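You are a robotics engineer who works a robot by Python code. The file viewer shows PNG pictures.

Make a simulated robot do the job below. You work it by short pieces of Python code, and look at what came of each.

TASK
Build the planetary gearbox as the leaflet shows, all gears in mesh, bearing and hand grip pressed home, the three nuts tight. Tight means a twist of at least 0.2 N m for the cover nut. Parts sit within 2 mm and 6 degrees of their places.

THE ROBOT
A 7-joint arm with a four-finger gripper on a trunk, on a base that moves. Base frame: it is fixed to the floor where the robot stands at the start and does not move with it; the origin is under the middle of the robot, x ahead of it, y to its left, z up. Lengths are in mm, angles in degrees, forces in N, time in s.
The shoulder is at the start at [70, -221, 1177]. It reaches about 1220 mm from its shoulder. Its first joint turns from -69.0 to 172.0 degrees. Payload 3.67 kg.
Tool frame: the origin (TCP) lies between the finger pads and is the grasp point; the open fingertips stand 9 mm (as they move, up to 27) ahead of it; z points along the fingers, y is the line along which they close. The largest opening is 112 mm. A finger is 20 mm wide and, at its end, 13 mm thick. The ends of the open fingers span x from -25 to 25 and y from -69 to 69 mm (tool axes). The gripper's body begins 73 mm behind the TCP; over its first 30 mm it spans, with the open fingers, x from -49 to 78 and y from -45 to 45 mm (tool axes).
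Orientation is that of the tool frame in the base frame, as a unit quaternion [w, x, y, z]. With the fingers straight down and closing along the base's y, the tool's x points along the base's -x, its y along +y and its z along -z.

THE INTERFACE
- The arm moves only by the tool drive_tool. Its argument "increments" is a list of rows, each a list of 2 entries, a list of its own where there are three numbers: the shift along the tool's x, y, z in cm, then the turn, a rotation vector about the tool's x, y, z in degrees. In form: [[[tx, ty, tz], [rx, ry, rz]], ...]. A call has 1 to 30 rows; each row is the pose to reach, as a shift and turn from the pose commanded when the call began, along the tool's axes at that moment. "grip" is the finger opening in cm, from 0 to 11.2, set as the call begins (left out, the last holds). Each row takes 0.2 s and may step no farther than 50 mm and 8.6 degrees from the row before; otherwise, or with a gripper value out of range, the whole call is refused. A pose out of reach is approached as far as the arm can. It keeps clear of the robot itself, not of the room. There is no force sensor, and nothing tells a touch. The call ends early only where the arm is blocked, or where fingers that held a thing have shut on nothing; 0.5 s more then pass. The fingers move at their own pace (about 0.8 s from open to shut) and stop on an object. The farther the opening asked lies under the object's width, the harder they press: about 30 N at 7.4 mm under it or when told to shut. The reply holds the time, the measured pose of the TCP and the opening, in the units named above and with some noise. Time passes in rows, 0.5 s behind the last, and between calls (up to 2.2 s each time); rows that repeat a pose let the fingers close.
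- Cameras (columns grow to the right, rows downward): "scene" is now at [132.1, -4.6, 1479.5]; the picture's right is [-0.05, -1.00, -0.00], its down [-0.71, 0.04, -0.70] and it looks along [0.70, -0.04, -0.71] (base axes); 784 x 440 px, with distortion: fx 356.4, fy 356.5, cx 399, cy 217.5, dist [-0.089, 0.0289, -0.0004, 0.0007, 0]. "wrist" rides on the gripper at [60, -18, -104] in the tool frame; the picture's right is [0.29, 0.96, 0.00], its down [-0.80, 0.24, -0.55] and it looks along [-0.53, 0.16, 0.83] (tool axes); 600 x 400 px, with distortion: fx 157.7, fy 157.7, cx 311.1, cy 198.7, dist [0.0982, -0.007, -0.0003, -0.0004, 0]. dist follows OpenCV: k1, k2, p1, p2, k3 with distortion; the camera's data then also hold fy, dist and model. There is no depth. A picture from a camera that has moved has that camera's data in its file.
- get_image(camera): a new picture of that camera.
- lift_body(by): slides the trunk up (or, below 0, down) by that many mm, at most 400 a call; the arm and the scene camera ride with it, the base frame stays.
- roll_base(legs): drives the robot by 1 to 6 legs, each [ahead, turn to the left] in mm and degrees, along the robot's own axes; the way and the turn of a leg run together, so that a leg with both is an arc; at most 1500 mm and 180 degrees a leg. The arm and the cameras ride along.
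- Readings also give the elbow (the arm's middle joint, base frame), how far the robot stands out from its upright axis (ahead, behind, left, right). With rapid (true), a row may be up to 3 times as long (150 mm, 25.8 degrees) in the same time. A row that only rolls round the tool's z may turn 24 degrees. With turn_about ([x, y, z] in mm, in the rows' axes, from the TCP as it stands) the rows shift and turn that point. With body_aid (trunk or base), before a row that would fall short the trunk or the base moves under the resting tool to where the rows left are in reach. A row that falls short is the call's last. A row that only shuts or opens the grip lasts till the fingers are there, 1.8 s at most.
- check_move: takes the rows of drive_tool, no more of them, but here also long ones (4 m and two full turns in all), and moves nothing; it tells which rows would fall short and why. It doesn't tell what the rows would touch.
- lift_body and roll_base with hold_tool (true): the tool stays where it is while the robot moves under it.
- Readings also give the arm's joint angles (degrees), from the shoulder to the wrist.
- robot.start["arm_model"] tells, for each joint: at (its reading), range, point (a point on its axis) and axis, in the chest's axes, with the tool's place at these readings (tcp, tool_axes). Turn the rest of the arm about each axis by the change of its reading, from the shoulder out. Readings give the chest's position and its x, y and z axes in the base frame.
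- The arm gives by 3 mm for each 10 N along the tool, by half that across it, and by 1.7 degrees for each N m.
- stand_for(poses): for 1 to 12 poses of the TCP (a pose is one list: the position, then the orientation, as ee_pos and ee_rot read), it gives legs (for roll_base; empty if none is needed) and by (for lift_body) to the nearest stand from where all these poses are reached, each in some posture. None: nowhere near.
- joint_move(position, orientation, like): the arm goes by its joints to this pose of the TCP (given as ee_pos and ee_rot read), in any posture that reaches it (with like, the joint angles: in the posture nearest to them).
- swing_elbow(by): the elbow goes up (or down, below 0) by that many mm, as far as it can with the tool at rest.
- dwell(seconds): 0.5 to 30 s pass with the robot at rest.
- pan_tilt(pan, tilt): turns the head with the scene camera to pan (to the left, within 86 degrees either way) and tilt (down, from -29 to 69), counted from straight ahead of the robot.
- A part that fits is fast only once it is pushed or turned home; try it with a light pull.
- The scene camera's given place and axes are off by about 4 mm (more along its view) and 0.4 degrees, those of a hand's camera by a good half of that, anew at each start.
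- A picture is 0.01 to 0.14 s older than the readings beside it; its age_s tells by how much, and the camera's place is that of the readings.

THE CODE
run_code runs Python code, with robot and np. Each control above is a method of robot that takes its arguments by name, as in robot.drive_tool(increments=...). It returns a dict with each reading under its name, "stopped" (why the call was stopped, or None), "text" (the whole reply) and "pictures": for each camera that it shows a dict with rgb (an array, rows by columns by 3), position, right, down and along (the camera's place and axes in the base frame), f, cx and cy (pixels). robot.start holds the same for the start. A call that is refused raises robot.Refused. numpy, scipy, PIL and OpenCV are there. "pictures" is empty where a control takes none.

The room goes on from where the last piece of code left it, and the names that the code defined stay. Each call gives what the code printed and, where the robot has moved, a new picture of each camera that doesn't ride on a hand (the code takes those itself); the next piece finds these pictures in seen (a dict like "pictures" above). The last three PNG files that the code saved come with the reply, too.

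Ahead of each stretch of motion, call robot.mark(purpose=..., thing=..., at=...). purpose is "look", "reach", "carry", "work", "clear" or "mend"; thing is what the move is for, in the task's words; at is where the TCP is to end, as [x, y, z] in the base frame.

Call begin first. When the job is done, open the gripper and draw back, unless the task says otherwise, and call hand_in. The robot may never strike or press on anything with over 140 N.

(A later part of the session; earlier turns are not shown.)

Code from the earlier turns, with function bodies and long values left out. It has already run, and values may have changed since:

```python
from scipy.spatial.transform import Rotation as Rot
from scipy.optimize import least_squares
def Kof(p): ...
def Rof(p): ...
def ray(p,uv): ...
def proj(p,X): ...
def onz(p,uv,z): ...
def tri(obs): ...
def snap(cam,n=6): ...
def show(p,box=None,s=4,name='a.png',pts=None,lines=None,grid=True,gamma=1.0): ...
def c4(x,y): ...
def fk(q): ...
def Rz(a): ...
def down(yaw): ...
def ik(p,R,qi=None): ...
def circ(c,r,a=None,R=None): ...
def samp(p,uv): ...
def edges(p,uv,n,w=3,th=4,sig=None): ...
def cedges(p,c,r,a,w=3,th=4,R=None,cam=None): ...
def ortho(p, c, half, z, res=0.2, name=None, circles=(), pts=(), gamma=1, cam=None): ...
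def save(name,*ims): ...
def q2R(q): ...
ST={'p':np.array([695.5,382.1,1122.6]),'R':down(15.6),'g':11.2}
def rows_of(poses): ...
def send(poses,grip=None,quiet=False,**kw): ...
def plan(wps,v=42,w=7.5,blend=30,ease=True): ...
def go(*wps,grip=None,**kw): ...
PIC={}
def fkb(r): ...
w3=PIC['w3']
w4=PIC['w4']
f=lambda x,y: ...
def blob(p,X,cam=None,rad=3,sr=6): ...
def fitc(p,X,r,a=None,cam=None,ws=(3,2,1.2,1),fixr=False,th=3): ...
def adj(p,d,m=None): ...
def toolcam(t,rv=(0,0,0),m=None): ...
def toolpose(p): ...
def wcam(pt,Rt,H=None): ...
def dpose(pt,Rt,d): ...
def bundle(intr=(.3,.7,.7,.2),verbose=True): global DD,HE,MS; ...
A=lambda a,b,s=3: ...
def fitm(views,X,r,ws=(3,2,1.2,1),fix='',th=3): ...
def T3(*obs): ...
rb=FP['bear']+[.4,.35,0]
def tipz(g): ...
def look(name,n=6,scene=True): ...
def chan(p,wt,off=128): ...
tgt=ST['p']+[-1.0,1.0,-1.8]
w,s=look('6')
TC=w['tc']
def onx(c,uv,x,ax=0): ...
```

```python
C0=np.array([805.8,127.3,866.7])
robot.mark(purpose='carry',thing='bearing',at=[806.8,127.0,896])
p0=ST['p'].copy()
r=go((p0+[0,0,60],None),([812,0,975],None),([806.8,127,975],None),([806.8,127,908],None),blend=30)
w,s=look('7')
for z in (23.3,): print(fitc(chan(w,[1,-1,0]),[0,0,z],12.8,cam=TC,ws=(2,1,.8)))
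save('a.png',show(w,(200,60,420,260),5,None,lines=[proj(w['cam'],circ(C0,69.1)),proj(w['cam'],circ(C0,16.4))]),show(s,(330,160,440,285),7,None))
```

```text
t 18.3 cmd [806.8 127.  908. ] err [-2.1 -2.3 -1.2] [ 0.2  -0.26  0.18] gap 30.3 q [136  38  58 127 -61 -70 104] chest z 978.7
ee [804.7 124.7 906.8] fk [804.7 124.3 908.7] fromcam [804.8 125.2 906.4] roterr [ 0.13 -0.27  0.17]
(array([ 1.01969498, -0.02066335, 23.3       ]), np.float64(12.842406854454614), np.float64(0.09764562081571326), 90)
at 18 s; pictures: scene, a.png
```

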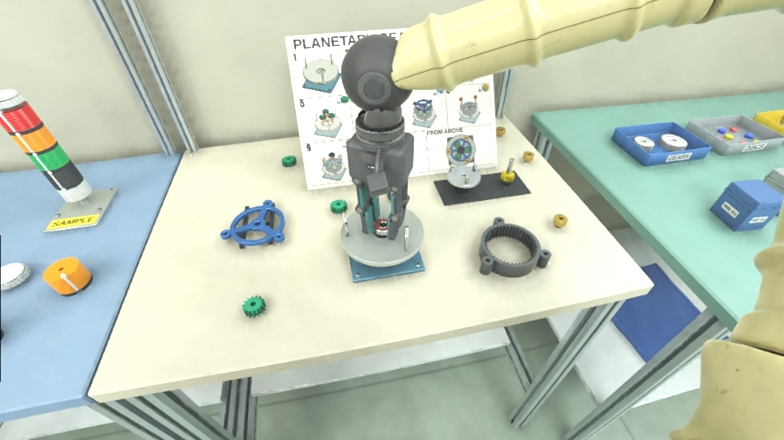

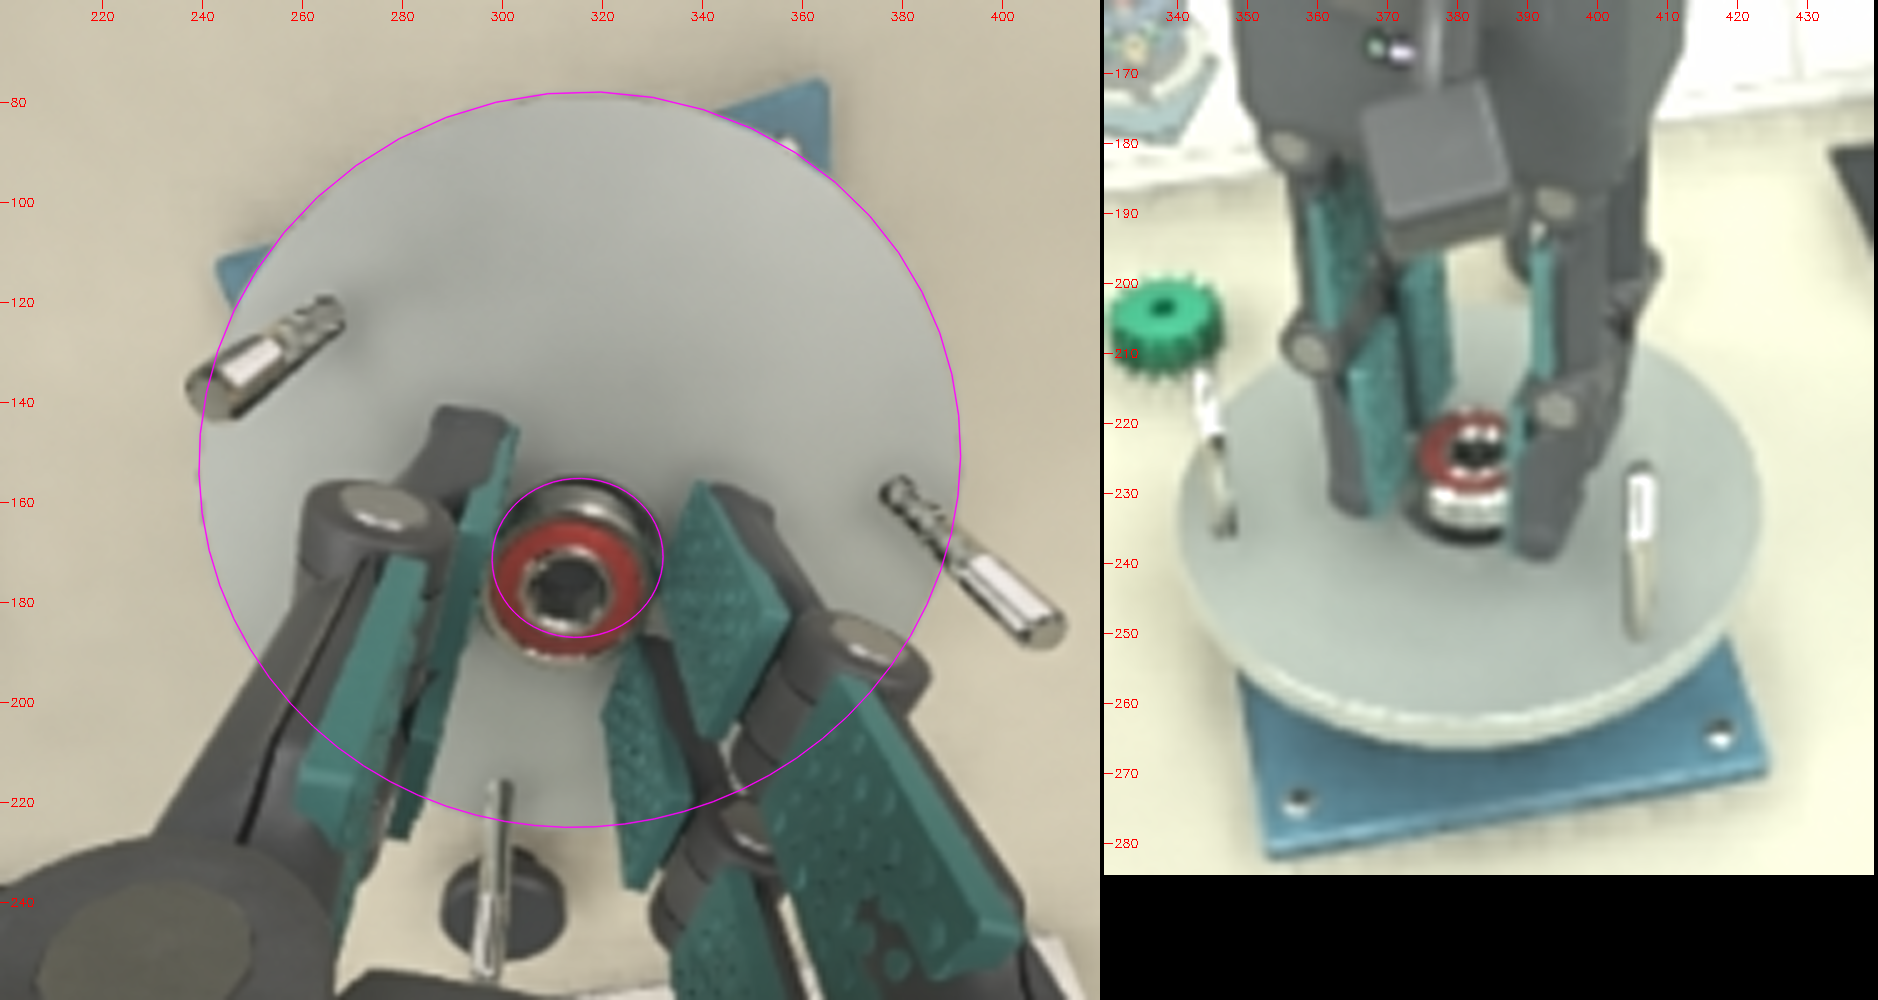

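```python
def prior(w):
    pe,R=toolpose(w);pc=w['position']-R@[60.3,-18,-103.7]
    return (pe+pc)/2,R
def loc(w,feats,sp=.7,ws=(3,1.5,1,1),verbose=True,sa=.06):
    # feats: (picture variant, centre, radius, angles)
    p0,R0=prior(w);d=np.zeros(6)
    for w_ in ws:
        cam=wcam(*dpose(p0,R0,d));E=[(c,r)+cedges(p,c,r,a,w_,2.5,cam=cam) for p,c,r,a in feats]
        def f(d):
            cam=wcam(*dpose(p0,R0,d));e=np.concatenate([((proj(cam,circ(c,r,aa))-e)*n).sum(1) for c,r,aa,e,n in E])
            k=w_*.25;e=np.sign(e)*k*np.sqrt(np.log1p((e/k)**2))
            return np.r_[e/.5,d[:3]/sp,d[3:]/sa]
        s=least_squares(f,d);d=s.x
    w['tp']=dpose(p0,R0,d);w['cam']=wcam(*w['tp'])
    if verbose: print('loc',np.round(w['tp'][0],2),'d',np.round(d,2),'res',np.round(np.median(np.abs(s.fun[:-6]))*.5,2),len(s.fun)-6)
    return w['tp']
RB=[1,0,-1]
w=PIC['w7']
for p,a in ((w3,A(0,360)),(w,np.r_[A(60,290),A(-28,2)])):
    print(fitc(p,C0,69,a),fitc(chan(p,RB),C0,69,a,th=2.5))
print(fitc(w,C0,16.4,A(110,215),fixr=True))
loc(w,[(w,C0,69.1,np.r_[A(60,290),A(-28,2)])]);loc(w,[(chan(w,RB),C0,69.1,np.r_[A(60,290),A(-28,2)])])
pt,Rt=w['tp'];print(pt+Rt@[1.02,0,33.3]-C0)
save('a.png',ortho(w,C0,80,C0[2],.18,cam=w['cam'],circles=[(C0,16.4),(C0,58.2)]),ortho(w3,C0,80,C0[2],.18,cam=w3['cam'],circles=[(C0,58.2)]))
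```

```text
(array([806.51405356, 127.68628432, 866.7       ]), np.float64(69.07500400428837), np.float64(0.28696891712352857), 116) (array([806.03349799, 127.42740773, 866.7       ]), np.float64(69.13896165966786), np.float64(0.09969315231750926), 115)
(array([806.20806893, 127.23656835, 866.7       ]), np.float64(69.37822480832794), np.float64(0.2739605354992441), 84) (array([806.12528665, 127.2849981 , 866.7       ]), np.float64(69.2419888696851), np.float64(0.10632130269561232), 79)
(array([805.56295951, 127.10049597, 866.7       ]), 16.4, np.float64(0.09097517398955424), 35)
loc [804.54 124.78 906.29] d [-0.2  -0.16 -0.3  -0.    0.    0.  ] res 0.23 86
loc [804.52 124.73 906.52] d [-0.22 -0.21 -0.08  0.    0.    0.  ] res 0.16 79
[-2.11759678 -2.22988362  6.51874311]
at 18 s; pictures: a.png
```

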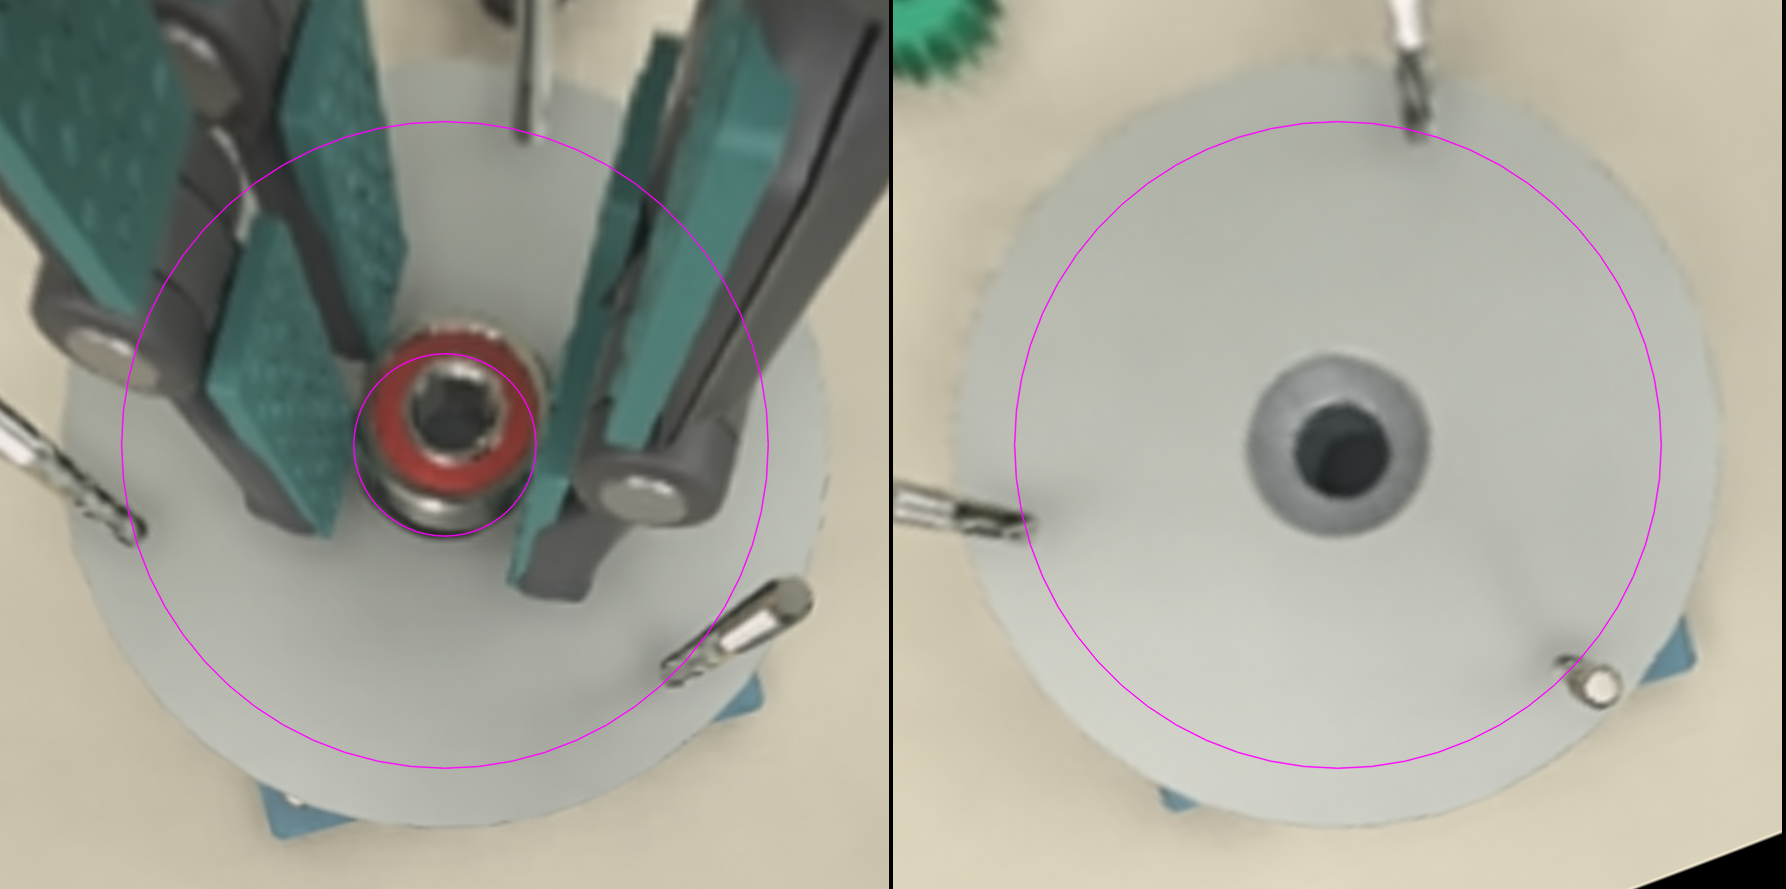

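```python
def rv(v): return Rot.from_rotvec(np.radians(v)).as_matrix()
def nudge(d,n=2,R=None,grip=None):
    p0=ST['p'].copy();R0=ST['R'];R1=R0 if R is None else R;dv=Rot.from_matrix(R1@R0.T).as_rotvec()
    return send([(p0+np.array(d)*(i+1)/n,Rot.from_rotvec(dv*(i+1)/n).as_matrix()@R0) for i in range(n)],grip)
def bstate(name):
    w,s=look(name)
    pt,Rt=loc(w,[(chan(w,RB),C0,69.1,np.r_[A(60,290),A(-28,2)])])
    b=fitc(chan(w,[1,-1,0]),[1,0,23.3],12.8,cam=TC,ws=(2,1,.8));print('in hand',b)
    print('bottom vs pocket',pt+Rt@(b[0]+[0,0,10])-C0,'cmd err',pt-ST['p'])
    save('a.png',show(w,(260,120,370,230),8,None,lines=[proj(w['cam'],circ(C0,16.4))]),show(s,(330,160,440,285),7,None))
    return w,s
nudge([2.1,2.2,-4.3],R=rv([-.13,.22,-.17])@ST['R'])
w,s=bstate('8')
```

```text
t 18.9 cmd [808.9 129.2 903.7] err [-0.6 -1.6 -0.7] [ 0.17  0.12 -0.12] gap 30.3 q [136  37  57 126 -61 -70 104] chest z 978.7
ee [808.3 127.6 903. ] fk [807.6 127.5 903.3] fromcam [807.7 128.3 902.9] roterr [ 0.23  0.13 -0.13]
loc [807.92 127.46 902.66] d [-0.07 -0.5  -0.3  -0.    0.    0.  ] res 0.1 77
in hand (array([ 1.00800135, -0.02435058, 23.3       ]), np.float64(12.840134576551478), np.float64(0.09428102410866762), 90)
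bottom vs pocket [0.93554532 0.45768787 2.6680074 ] cmd err [-0.98123079 -1.73908835 -1.03907196]
at 19 s; pictures: scene, a.png
```

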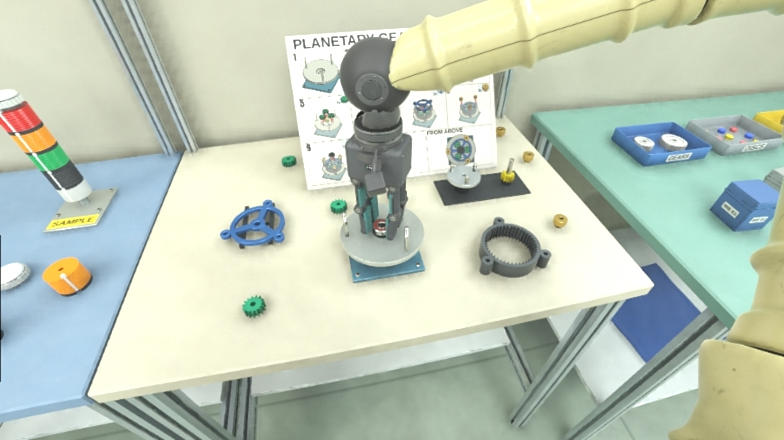

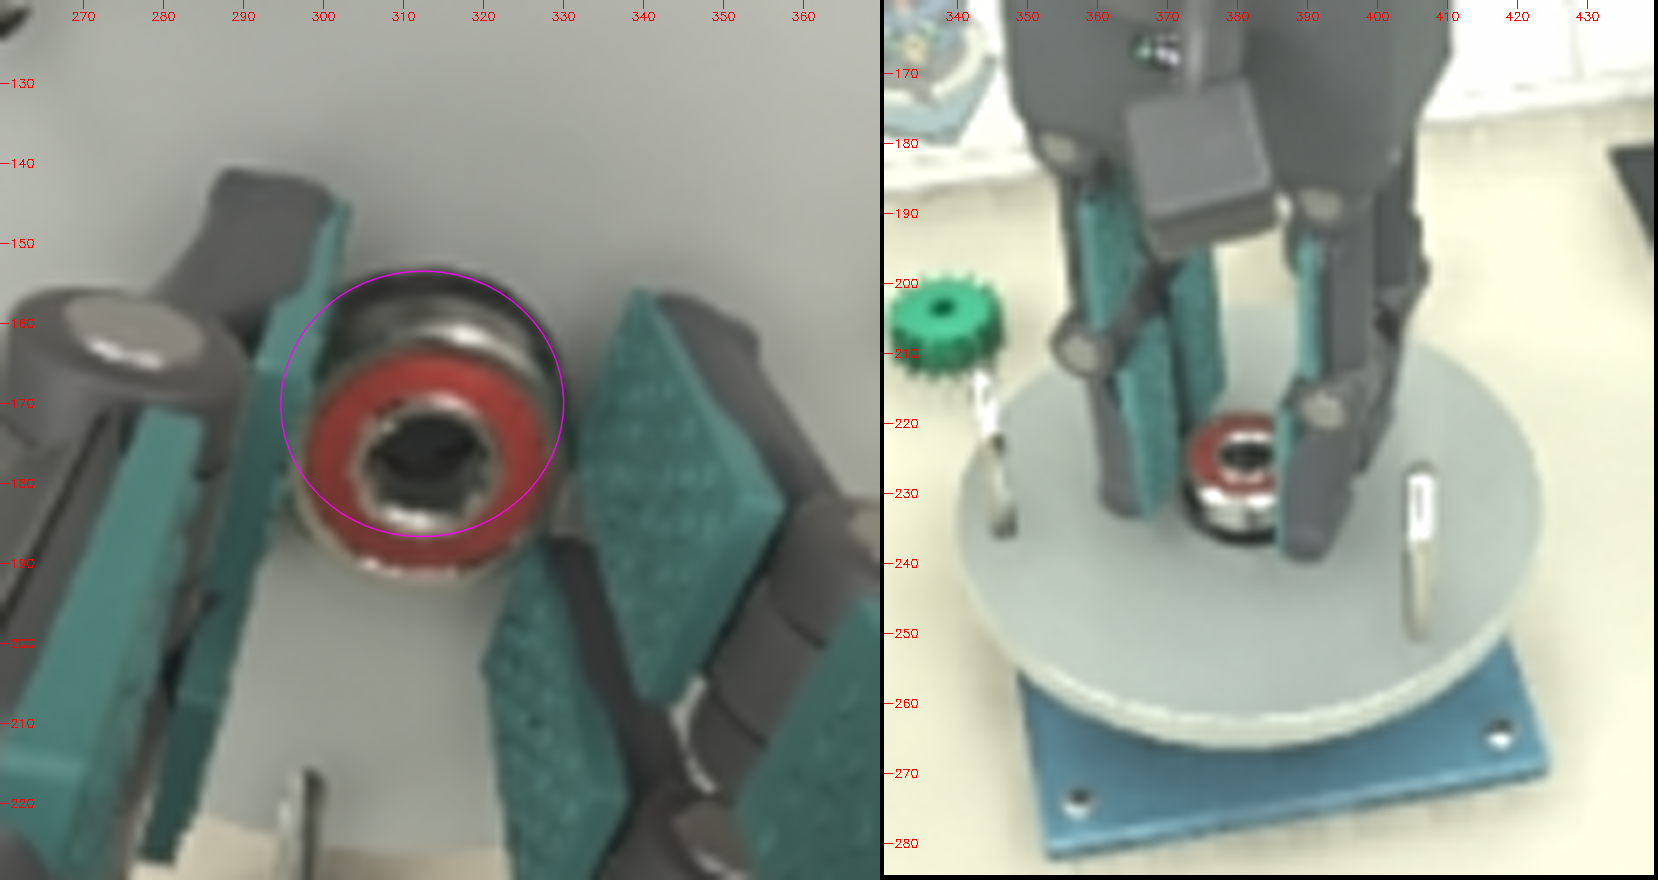

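```python
nudge([-1.3,-1.0,-1.7],n=4)
w,s=bstate('9')
```

```text
t 20.0 cmd [807.6 128.2 902. ] err [ 0.1  0.2 -1.8] [ 0.27 -0.01 -0.12] gap 30.3 q [136  37  57 126 -61 -69 104] chest z 978.7
ee [807.7 128.4 900.2] fk [807.2 127.3 900.5] fromcam [808.4 128.1 900.2] roterr [ 0.31  0.09 -0.14]
loc [807.76 127.39 899.41] d [-0.27 -0.85 -0.78  0.    0.    0.  ] res 0.11 77
in hand (array([ 0.99266806, -0.02395985, 23.3       ]), np.float64(12.845132770788956), np.float64(0.09710012829637053), 90)
bottom vs pocket [ 0.81334028  0.43269406 -0.58409304] cmd err [ 0.15664433 -0.81399849 -2.59072097]
at 20 s; pictures: scene, a.png
```

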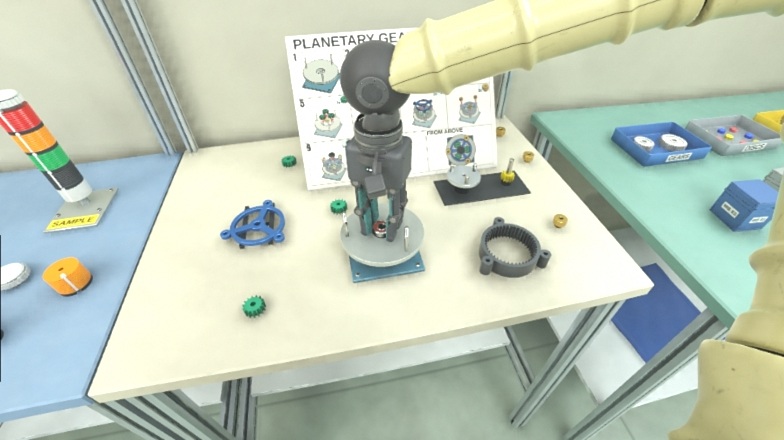

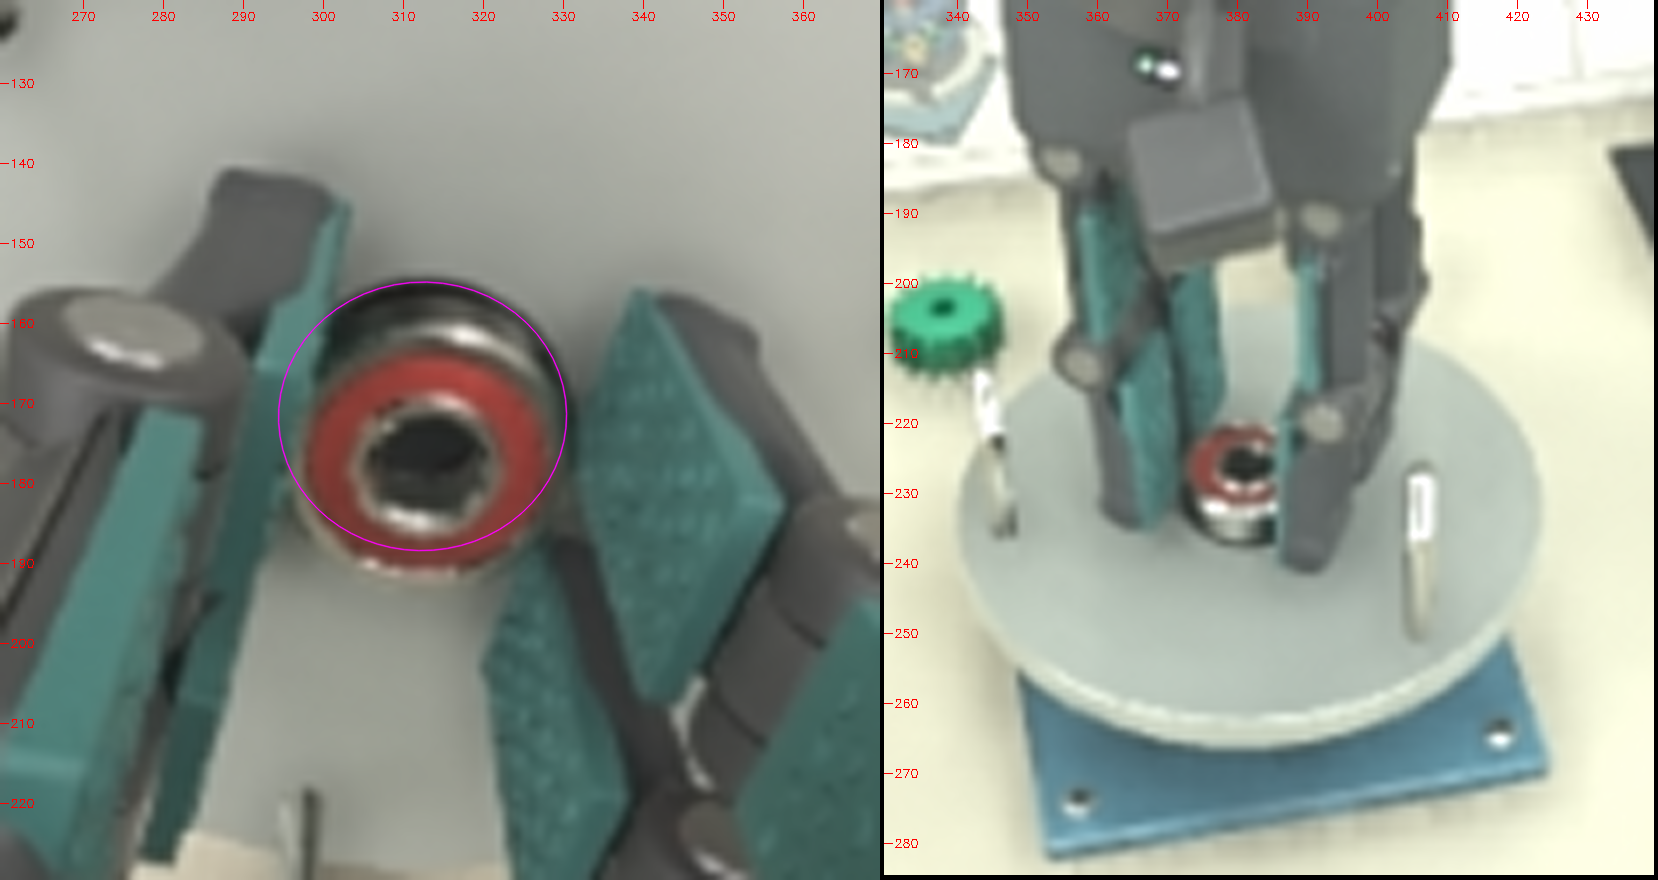

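```python
robot.mark(purpose='work',thing='bearing',at=[806.8,127.0,894])
p0=ST['p'].copy()
send([(p0+d,ST['R']) for d in np.array([[-.7,-.4,-.2],[-.9,-.5,-1.2],[-.9,-.5,-2.6],[-.9,-.5,-4.2]])])
w,s=bstate('10')
```

```text
t 21.2 cmd [806.7 127.7 897.8] err [-0.1  0.   0.9] [ 0.29  0.11 -0.12] gap 30.3 q [136  37  57 127 -61 -69 104] chest z 978.8
ee [806.6 127.7 898.7] fk [806.8 126.8 899. ] fromcam [805.9 127.5 897.9] roterr [ 0.4   0.07 -0.17]
loc [807.38 126.8  897.53] d [ 1.14 -0.8  -0.77 -0.   -0.    0.  ] res 0.17 76
in hand (array([ 0.88918926, -0.08235594, 23.3       ]), np.float64(13.038701297948359), np.float64(0.09972035581244168), 90)
bottom vs pocket [ 0.53984903 -0.18440246 -2.46511236] cmd err [ 0.68292981 -0.89512438 -0.27092556]
at 21 s; pictures: scene, a.png
```

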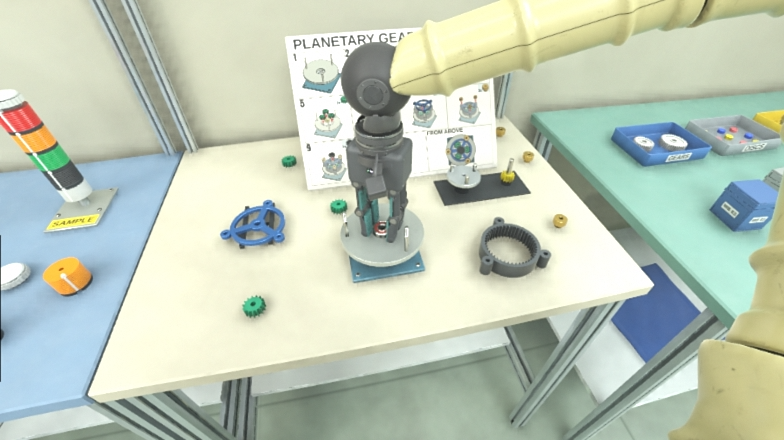

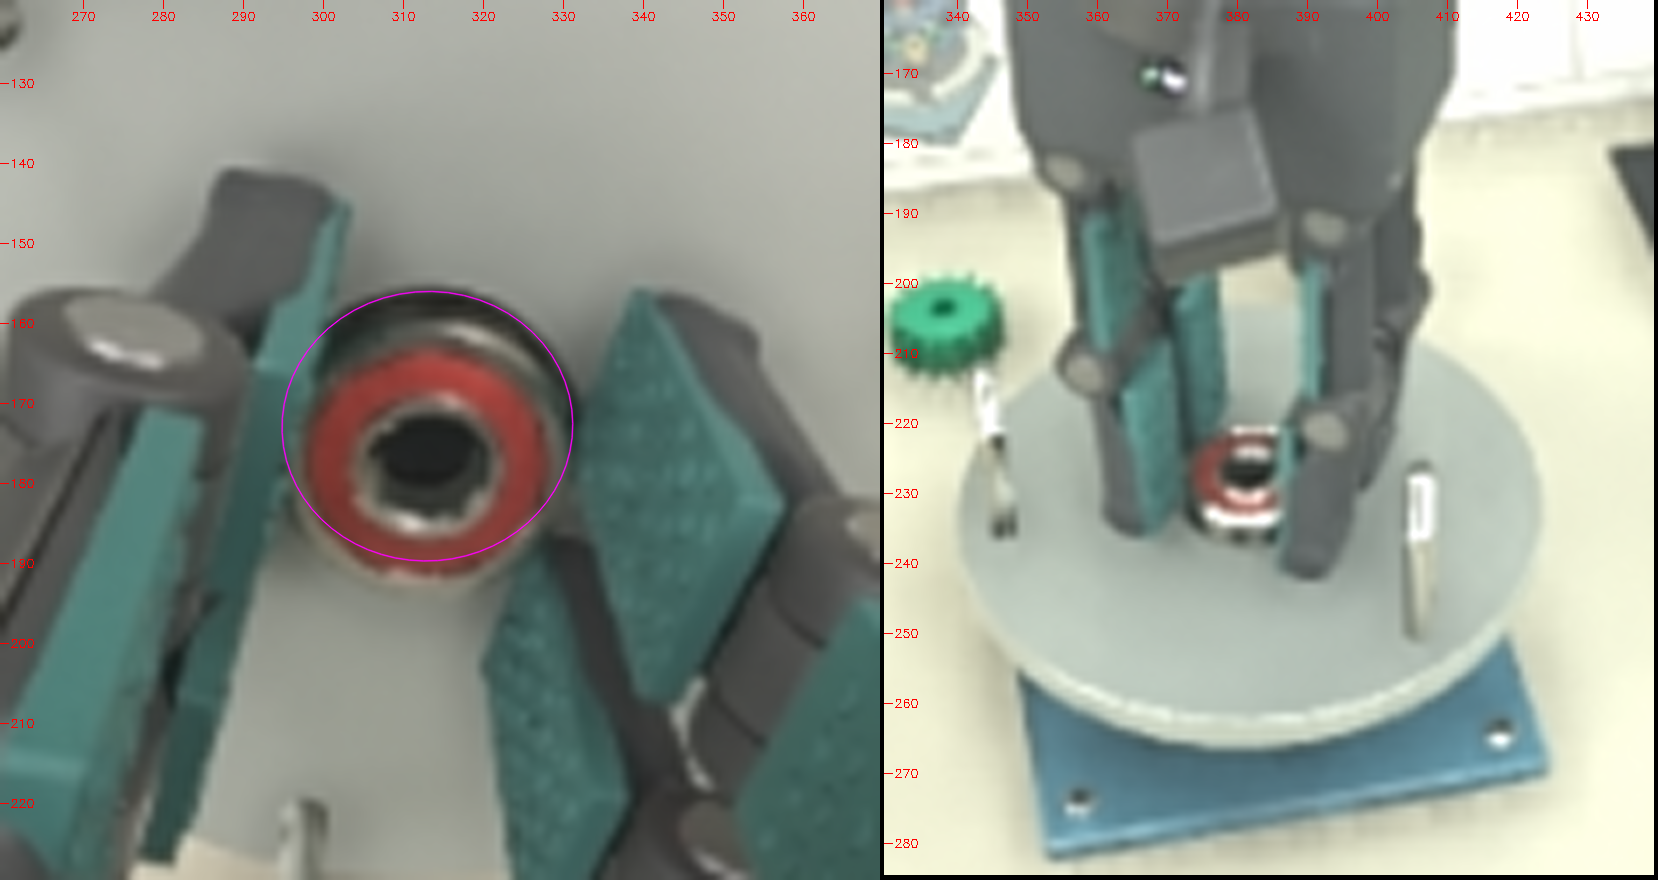

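```python
def fitpose(p,cam,X,circs,R0=np.eye(3),ws=(2,1,.8),fixz=False,th=3,tilt=True):
    # circs: (picture, offset, r, angles)
    v=np.r_[X,0,0].astype(float)
    for w_ in ws:
        R=rv([v[3],v[4],0])@R0;E=[(np.array(o,float),r)+cedges(q,v[:3]+R@o,r,a,w_,th,R=R,cam=cam) for q,o,r,a in circs]
        def f(u):
            R=rv([u[3],u[4],0])@R0
            return np.concatenate([((proj(cam,circ(u[:3]+R@o,r,aa,R))-e)*n).sum(1) for o,r,aa,e,n in E])
        fr=[0,1]+([] if fixz else [2])+([3,4] if tilt else [])
        def g(x): u=v.copy();u[fr]=x;return f(u)
        s=least_squares(g,v[fr],loss='cauchy',f_scale=w_*.25);v[fr]=s.x
    return np.round(v,2),round(float(np.median(np.abs(s.fun))),2)
for n in ('w6','w7','w8','w9','w10'):
    q=chan(PIC[n],[1,-1,0]);print(n,fitpose(q,TC,[1,0,23.3],[(q,[0,0,0],12.84,A(0,360)),(q,[0,0,0],8.33,A(0,360))]))
save('a.png',*[show(PIC[n],(288,145,340,200),16,None,gamma=.7) for n in('w9','w10')])
```

```text
w6 (array([ 1.04,  0.03, 23.37, -0.5 , -0.09]), 0.08)
w7 (array([ 1.21, -0.11, 22.83,  0.21,  0.16]), 0.1)
w8 (array([ 1.14, -0.08, 22.96,  0.29,  0.08]), 0.1)
w9 (array([ 1.18, -0.1 , 22.83,  0.3 ,  0.21]), 0.1)
w10 (array([ 0.96, -0.  , 23.26, -0.1 , -3.86]), 0.1)
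at 21 s; pictures: a.png
```

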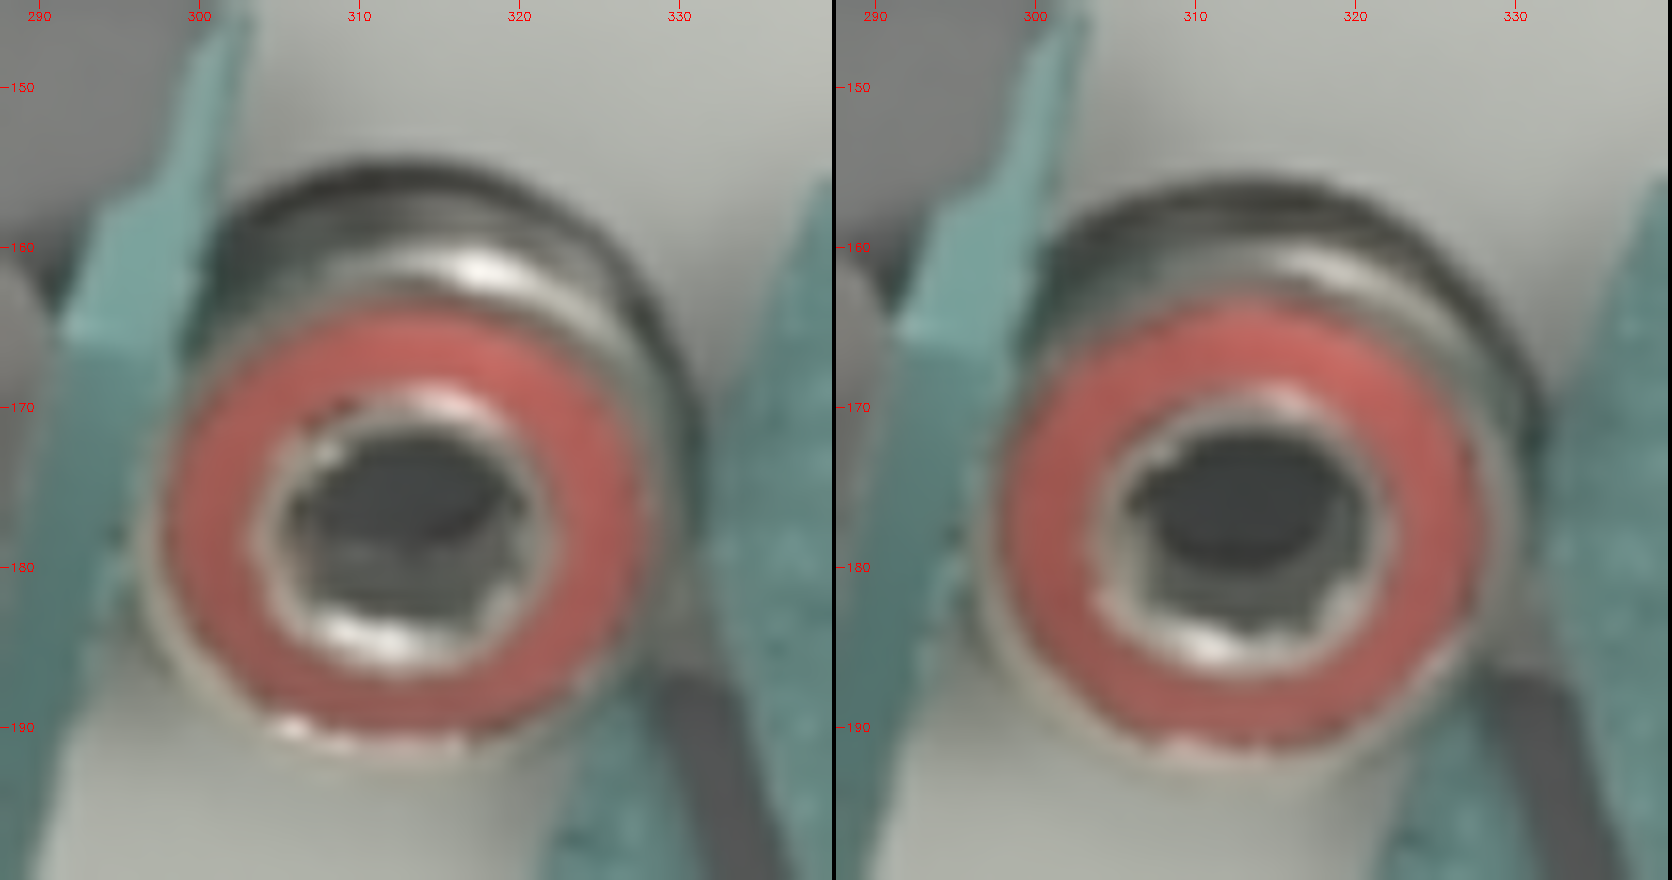

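```python
def bstate(name):
    w,s=look(name)
    pt,Rt=loc(w,[(chan(w,RB),C0,69.1,np.r_[A(60,290),A(-28,2)])])
    q=chan(w,[1,-1,0]);cs=[(q,[0,0,0],12.84,A(0,360)),(q,[0,0,0],8.33,A(0,360))]
    b=fitpose(q,TC,[1,0,23.3],cs,ws=(3,2,1,.8));print('in hand',b)
    print('top vs pocket',pt+Rt@(b[0][:3])-C0,'cmd err',pt-ST['p'])
    save('a.png',show(w,(260,120,370,230),8,None,lines=[proj(w['cam'],circ(C0,16.4))],gamma=.8),show(s,(330,160,440,285),7,None))
    return w,s
p0=ST['p'].copy()
send([(p0+d,ST['R']) for d in np.array([[-.7,.2,0],[-1.2,.35,-.3],[-1.2,.35,-1.2]])])
w,s=bstate('11')
```

```text
t 21.8 cmd [805.5 128.  896.6] err [ 1.4 -0.  -0.4] [ 0.27 -0.01 -0.  ] gap 30.3 q [136  37  57 127 -61 -69 104] chest z 978.7
ee [806.9 128.  896.2] fk [805.8 126.9 897.9] fromcam [806.3 128.2 896.7] roterr [ 0.23 -0.08 -0.2 ]
loc [806.68 127.02 896.88] d [ 0.1  -1.05  0.41 -0.   -0.    0.  ] res 0.12 78
in hand (array([ 1.03, -0.02, 23.13,  0.16, -4.49]), 0.09)
top vs pocket [-0.17991789  0.01749112  7.05558615] cmd err [ 1.17592889 -1.02637397  0.28256241]
at 22 s; pictures: scene, a.png
```

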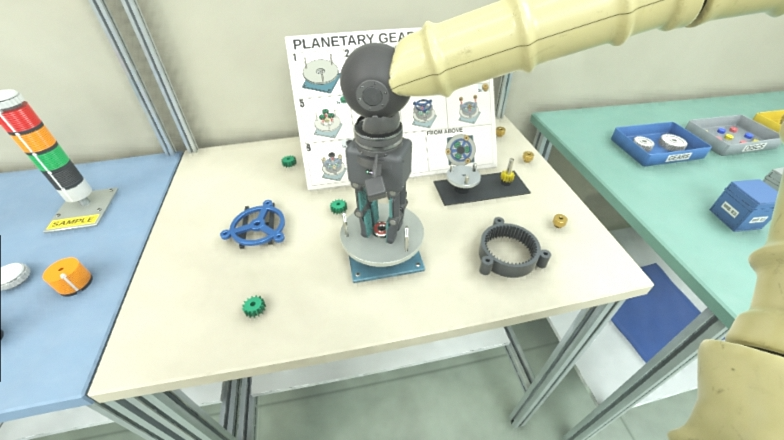

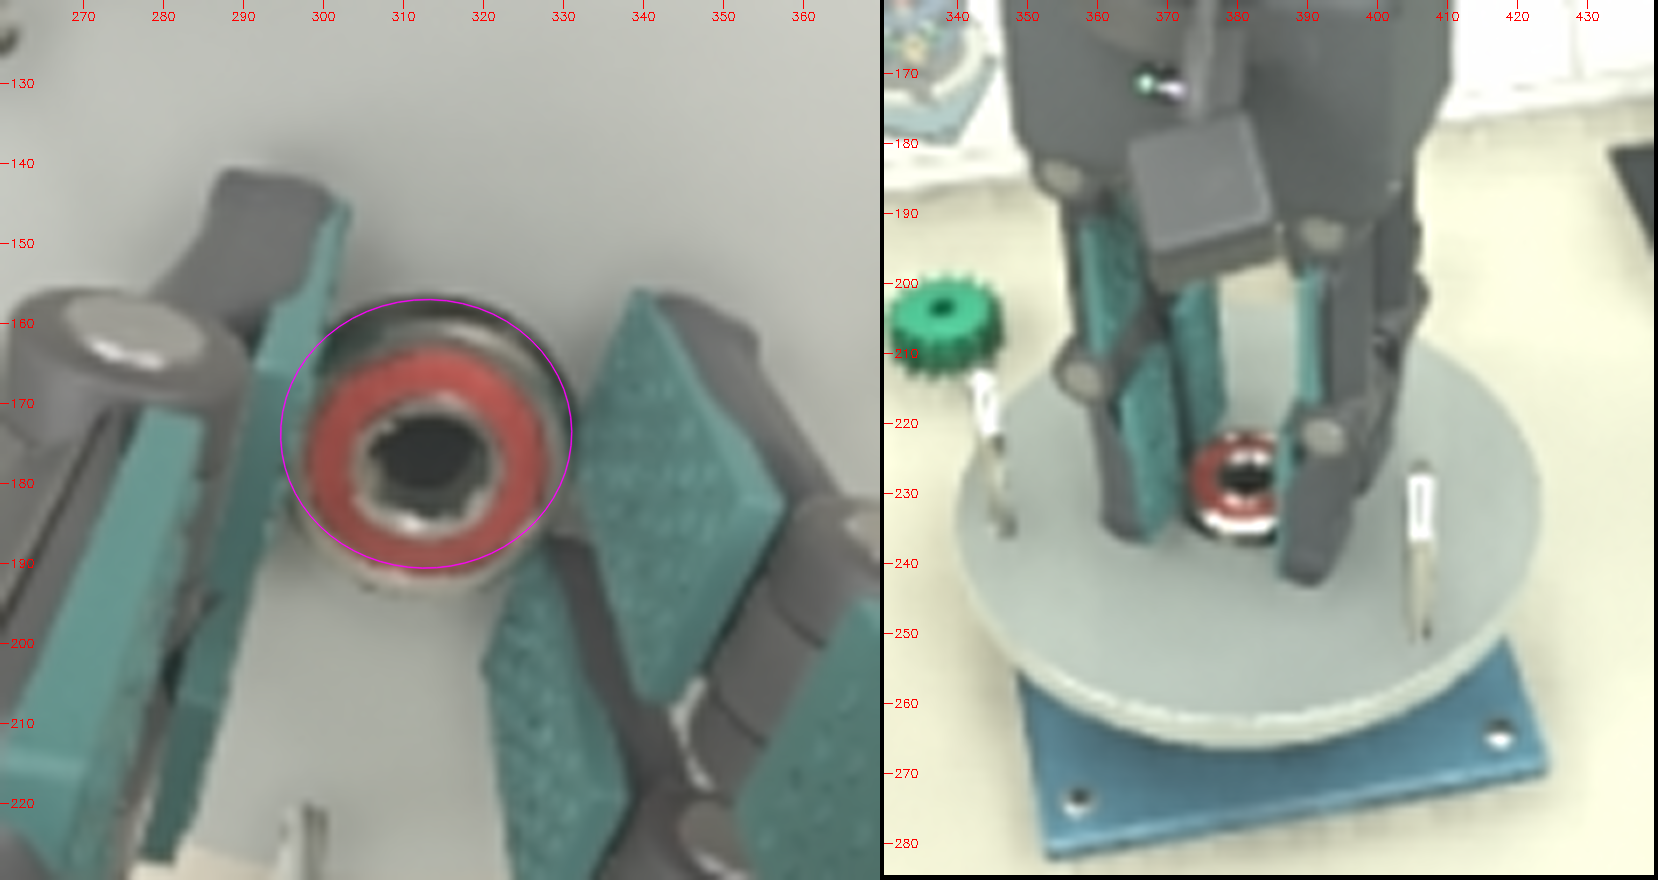

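```python
p0=ST['p'].copy()
send([(p0+d,ST['R']) for d in np.array([[-.6,.15,0],[-.7,.2,-.8],[-.7,.2,-2.0]])])
w,s=bstate('12')
```

```text
t 22.6 cmd [804.8 128.2 894.6] err [ 2.1 -0.2  1.6] [ 0.13 -0.22 -0.12] gap 30.3 q [136  37  57 127 -61 -69 105] chest z 978.9
ee [806.9 128.  896.2] fk [805.8 127.  897.5] fromcam [806.2 128.  897.3] roterr [ 0.25 -0.14 -0.15]
loc [806.46 127.13 896.51] d [-0.07 -0.89 -0.25 -0.   -0.01  0.  ] res 0.17 78
in hand (array([ 1.07, -0.04, 23.05,  0.1 , -4.57]), 0.09)
top vs pocket [-0.41129074  0.11923878  6.76480894] cmd err [ 1.66017086 -1.12164365  1.91294026]
at 23 s; pictures: scene, a.png
```

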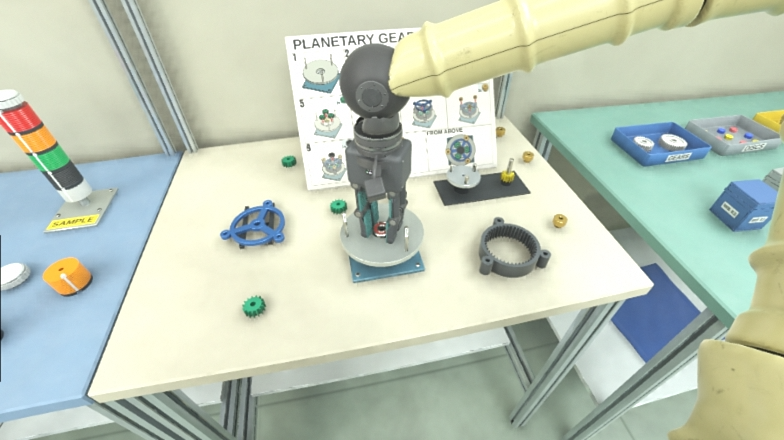

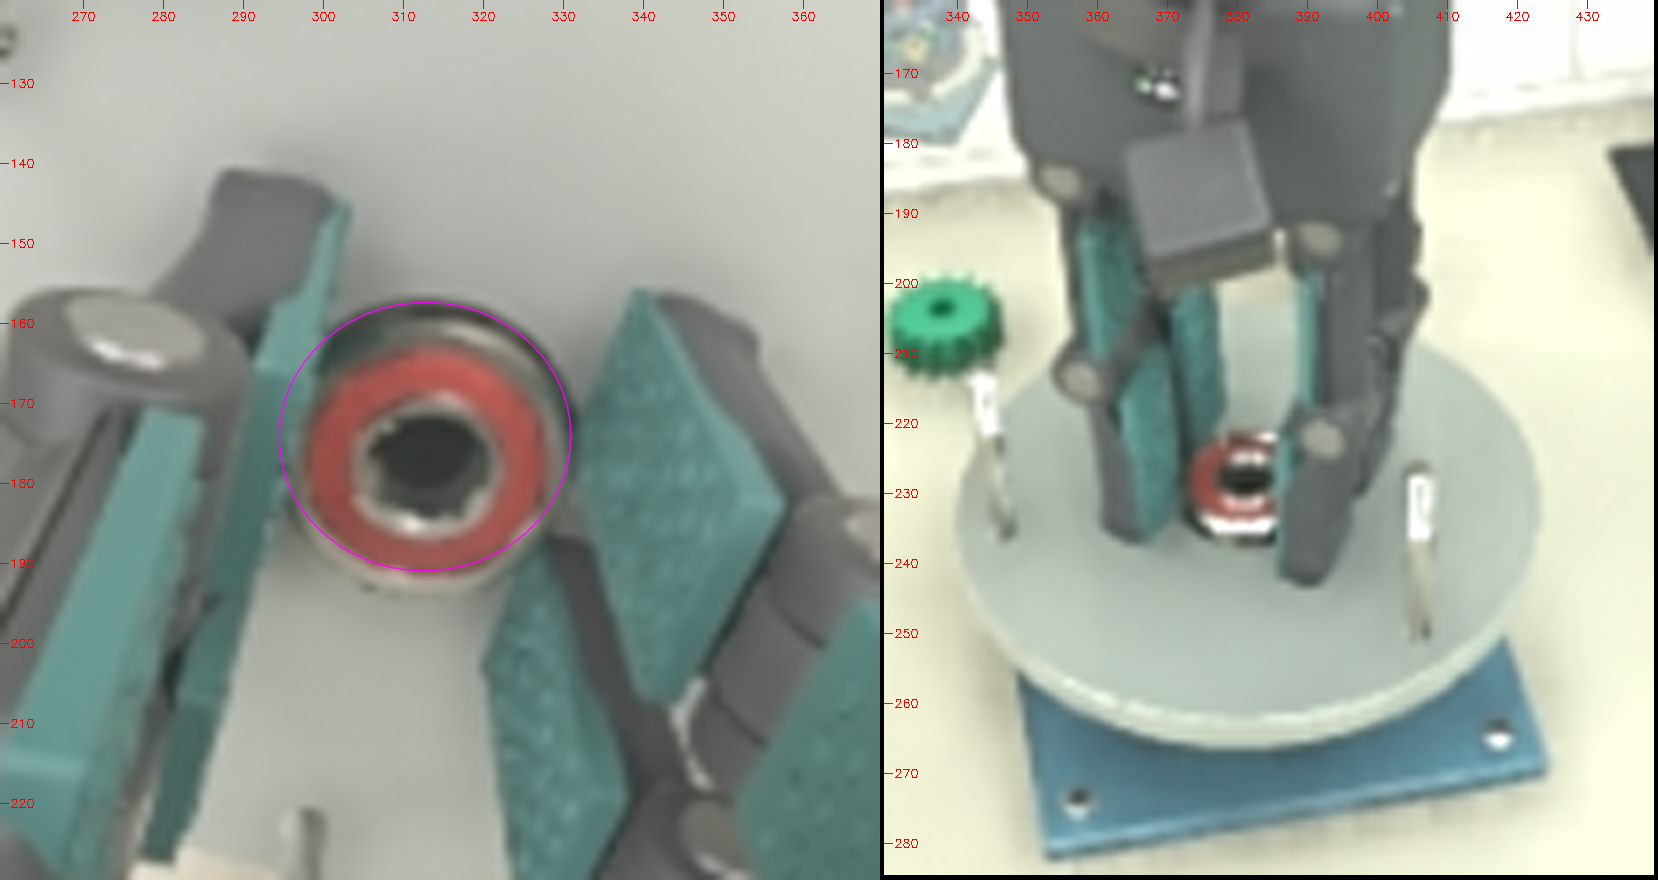

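```python
R_=ST['R']
send([([806.3,127.8,896.2],R_)])
send([([806.3,127.8,896.4],R_),([806.1,127.8,901],R_),([805.9,127.8,905.5],R_)],grip=37)
w,s=look('13');pt,Rt=loc(w,[(chan(w,RB),C0,69.1,np.r_[A(60,290),A(-28,2)])])
def bpose(w,z=6,a=None):
    a=A(0,360) if a is None else a
    q=chan(w,[1,-1,0]);b=fitpose(q,w['cam'],C0+[0,0,z],[(q,[0,0,0],12.84,a),(q,[0,0,0],8.33,a)],ws=(2.5,2,1,.8));print('bearing',np.round(b[0][:3]-C0,2),b[0][3:],b[1])
bpose(w)
save('a.png',show(w,(260,120,370,230),8,None,lines=[proj(w['cam'],circ(C0,16.4))],gamma=.8),show(s,(330,160,440,285),7,None))
```

```text
t 23.0 cmd [806.3 127.8 896.2] err [0.6 0.2 0. ] [ 0.16  0.01 -0.23] gap 30.3 q [136  37  57 127 -61 -69 104] chest z 979.0
t 24.5 cmd [805.9 127.8 905.5] err [ 0.5  0.2 -0.9] [ 0.17  0.12 -0.23] gap 37.3 q [136  37  57 126 -60 -70 104] chest z 977.9
ee [806.4 128.  904.6] fk [806.9 128.9 905.1] fromcam [808.1 127.2 904.1] roterr [ 0.29  0.01 -0.19]
loc [806.71 127.46 904.47] d [-0.54 -0.13  0.14  0.    0.    0.  ] res 0.14 80
bearing [-0.15 -0.03  3.31] [-0.53  0.23] 0.1
at 25 s; pictures: scene, a.png
```

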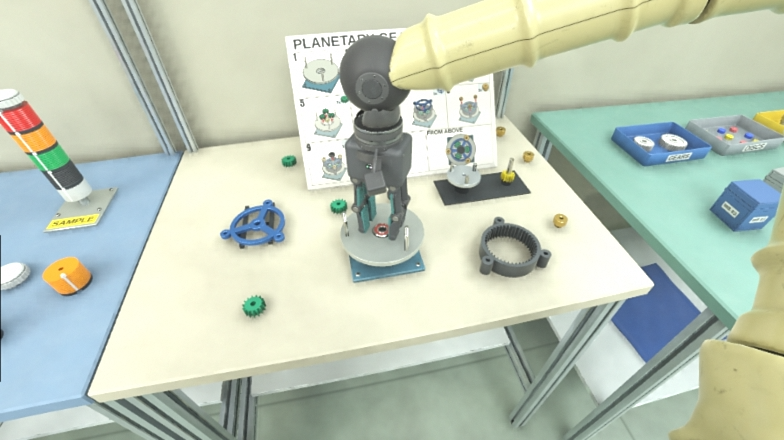

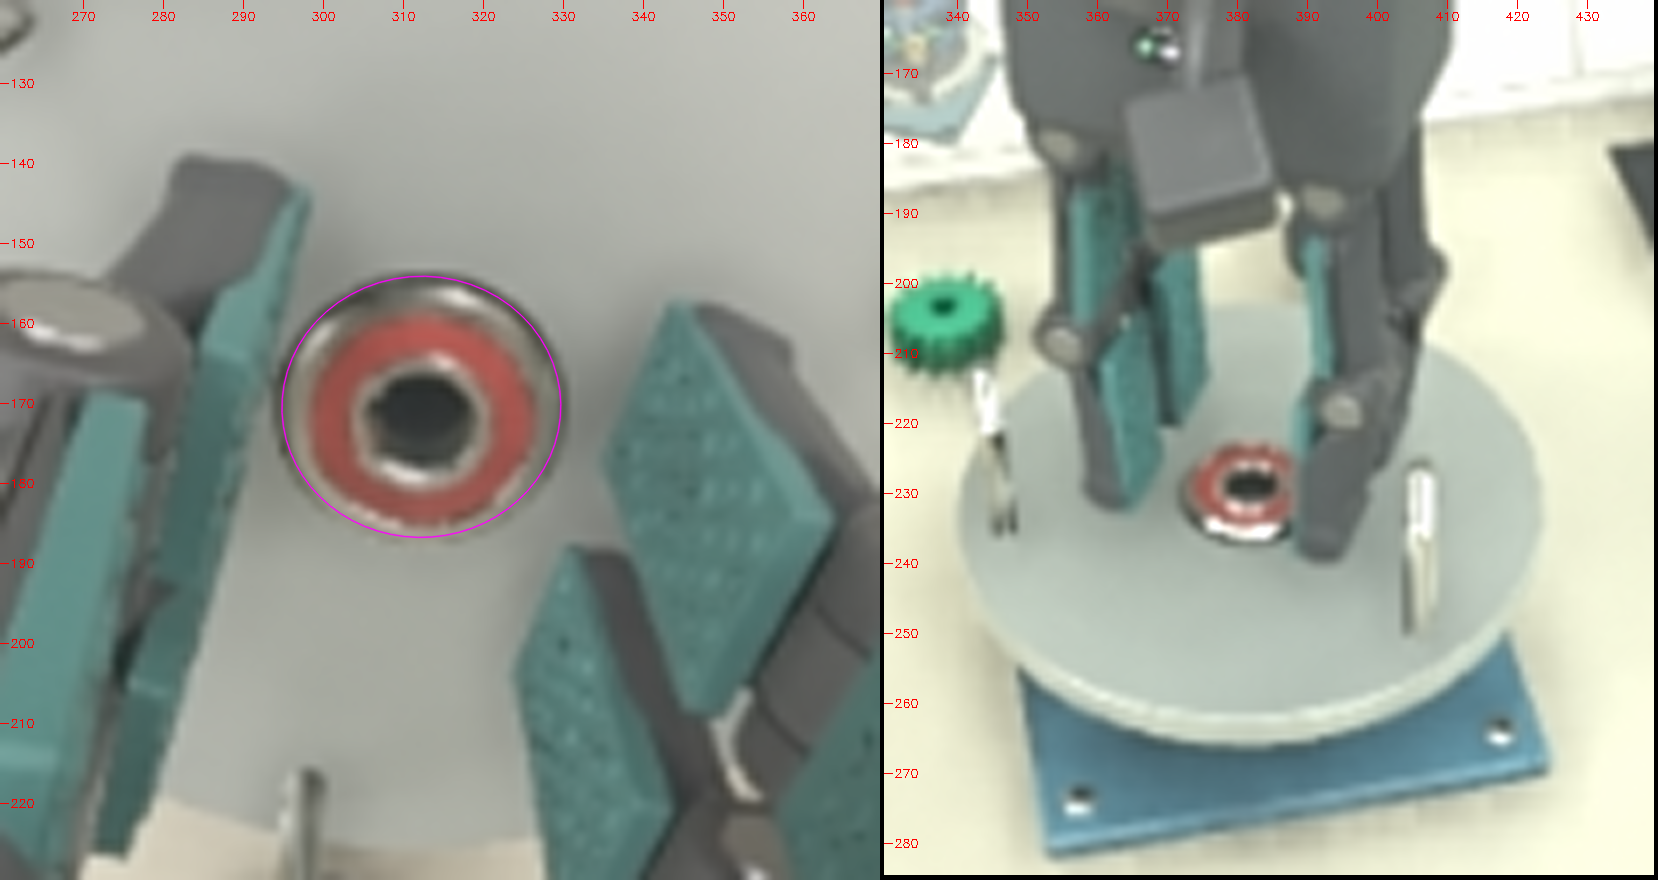

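```python
robot.mark(purpose='work',thing='bearing',at=[805.7,127.3,893.7])
send([([805.3,127.7,z],R_) for z in (903,900,896,892,888,884,881,880)],grip=14)
w,s=look('14');pt,Rt=loc(w,[(chan(w,RB),C0,69.1,np.r_[A(60,290)])])
save('a.png',show(w,(260,120,370,230),8,None,lines=[proj(w['cam'],circ(C0,16.4)),proj(w['cam'],circ(C0,12.84))],gamma=.8),show(s,(330,160,440,285),7,None))
```

```text
t 26.5 cmd [805.3 127.7 880. ] err [ 0.1 -1.2 20. ] [ 0.46 -0.38 -0.  ] gap 14.3 q [136  37  56 127 -61 -69 104] chest z 978.0
ee [805.4 126.5 900. ] fk [806.2 127.  899.4] fromcam [806.1 128.3 898.3] roterr [ 0.45 -0.38 -0.12]
loc [806.17 126.67 897.97] d [ 0.42 -0.75 -1.17 -0.01 -0.   -0.  ] res 0.11 73
at 27 s; pictures: scene, a.png
```

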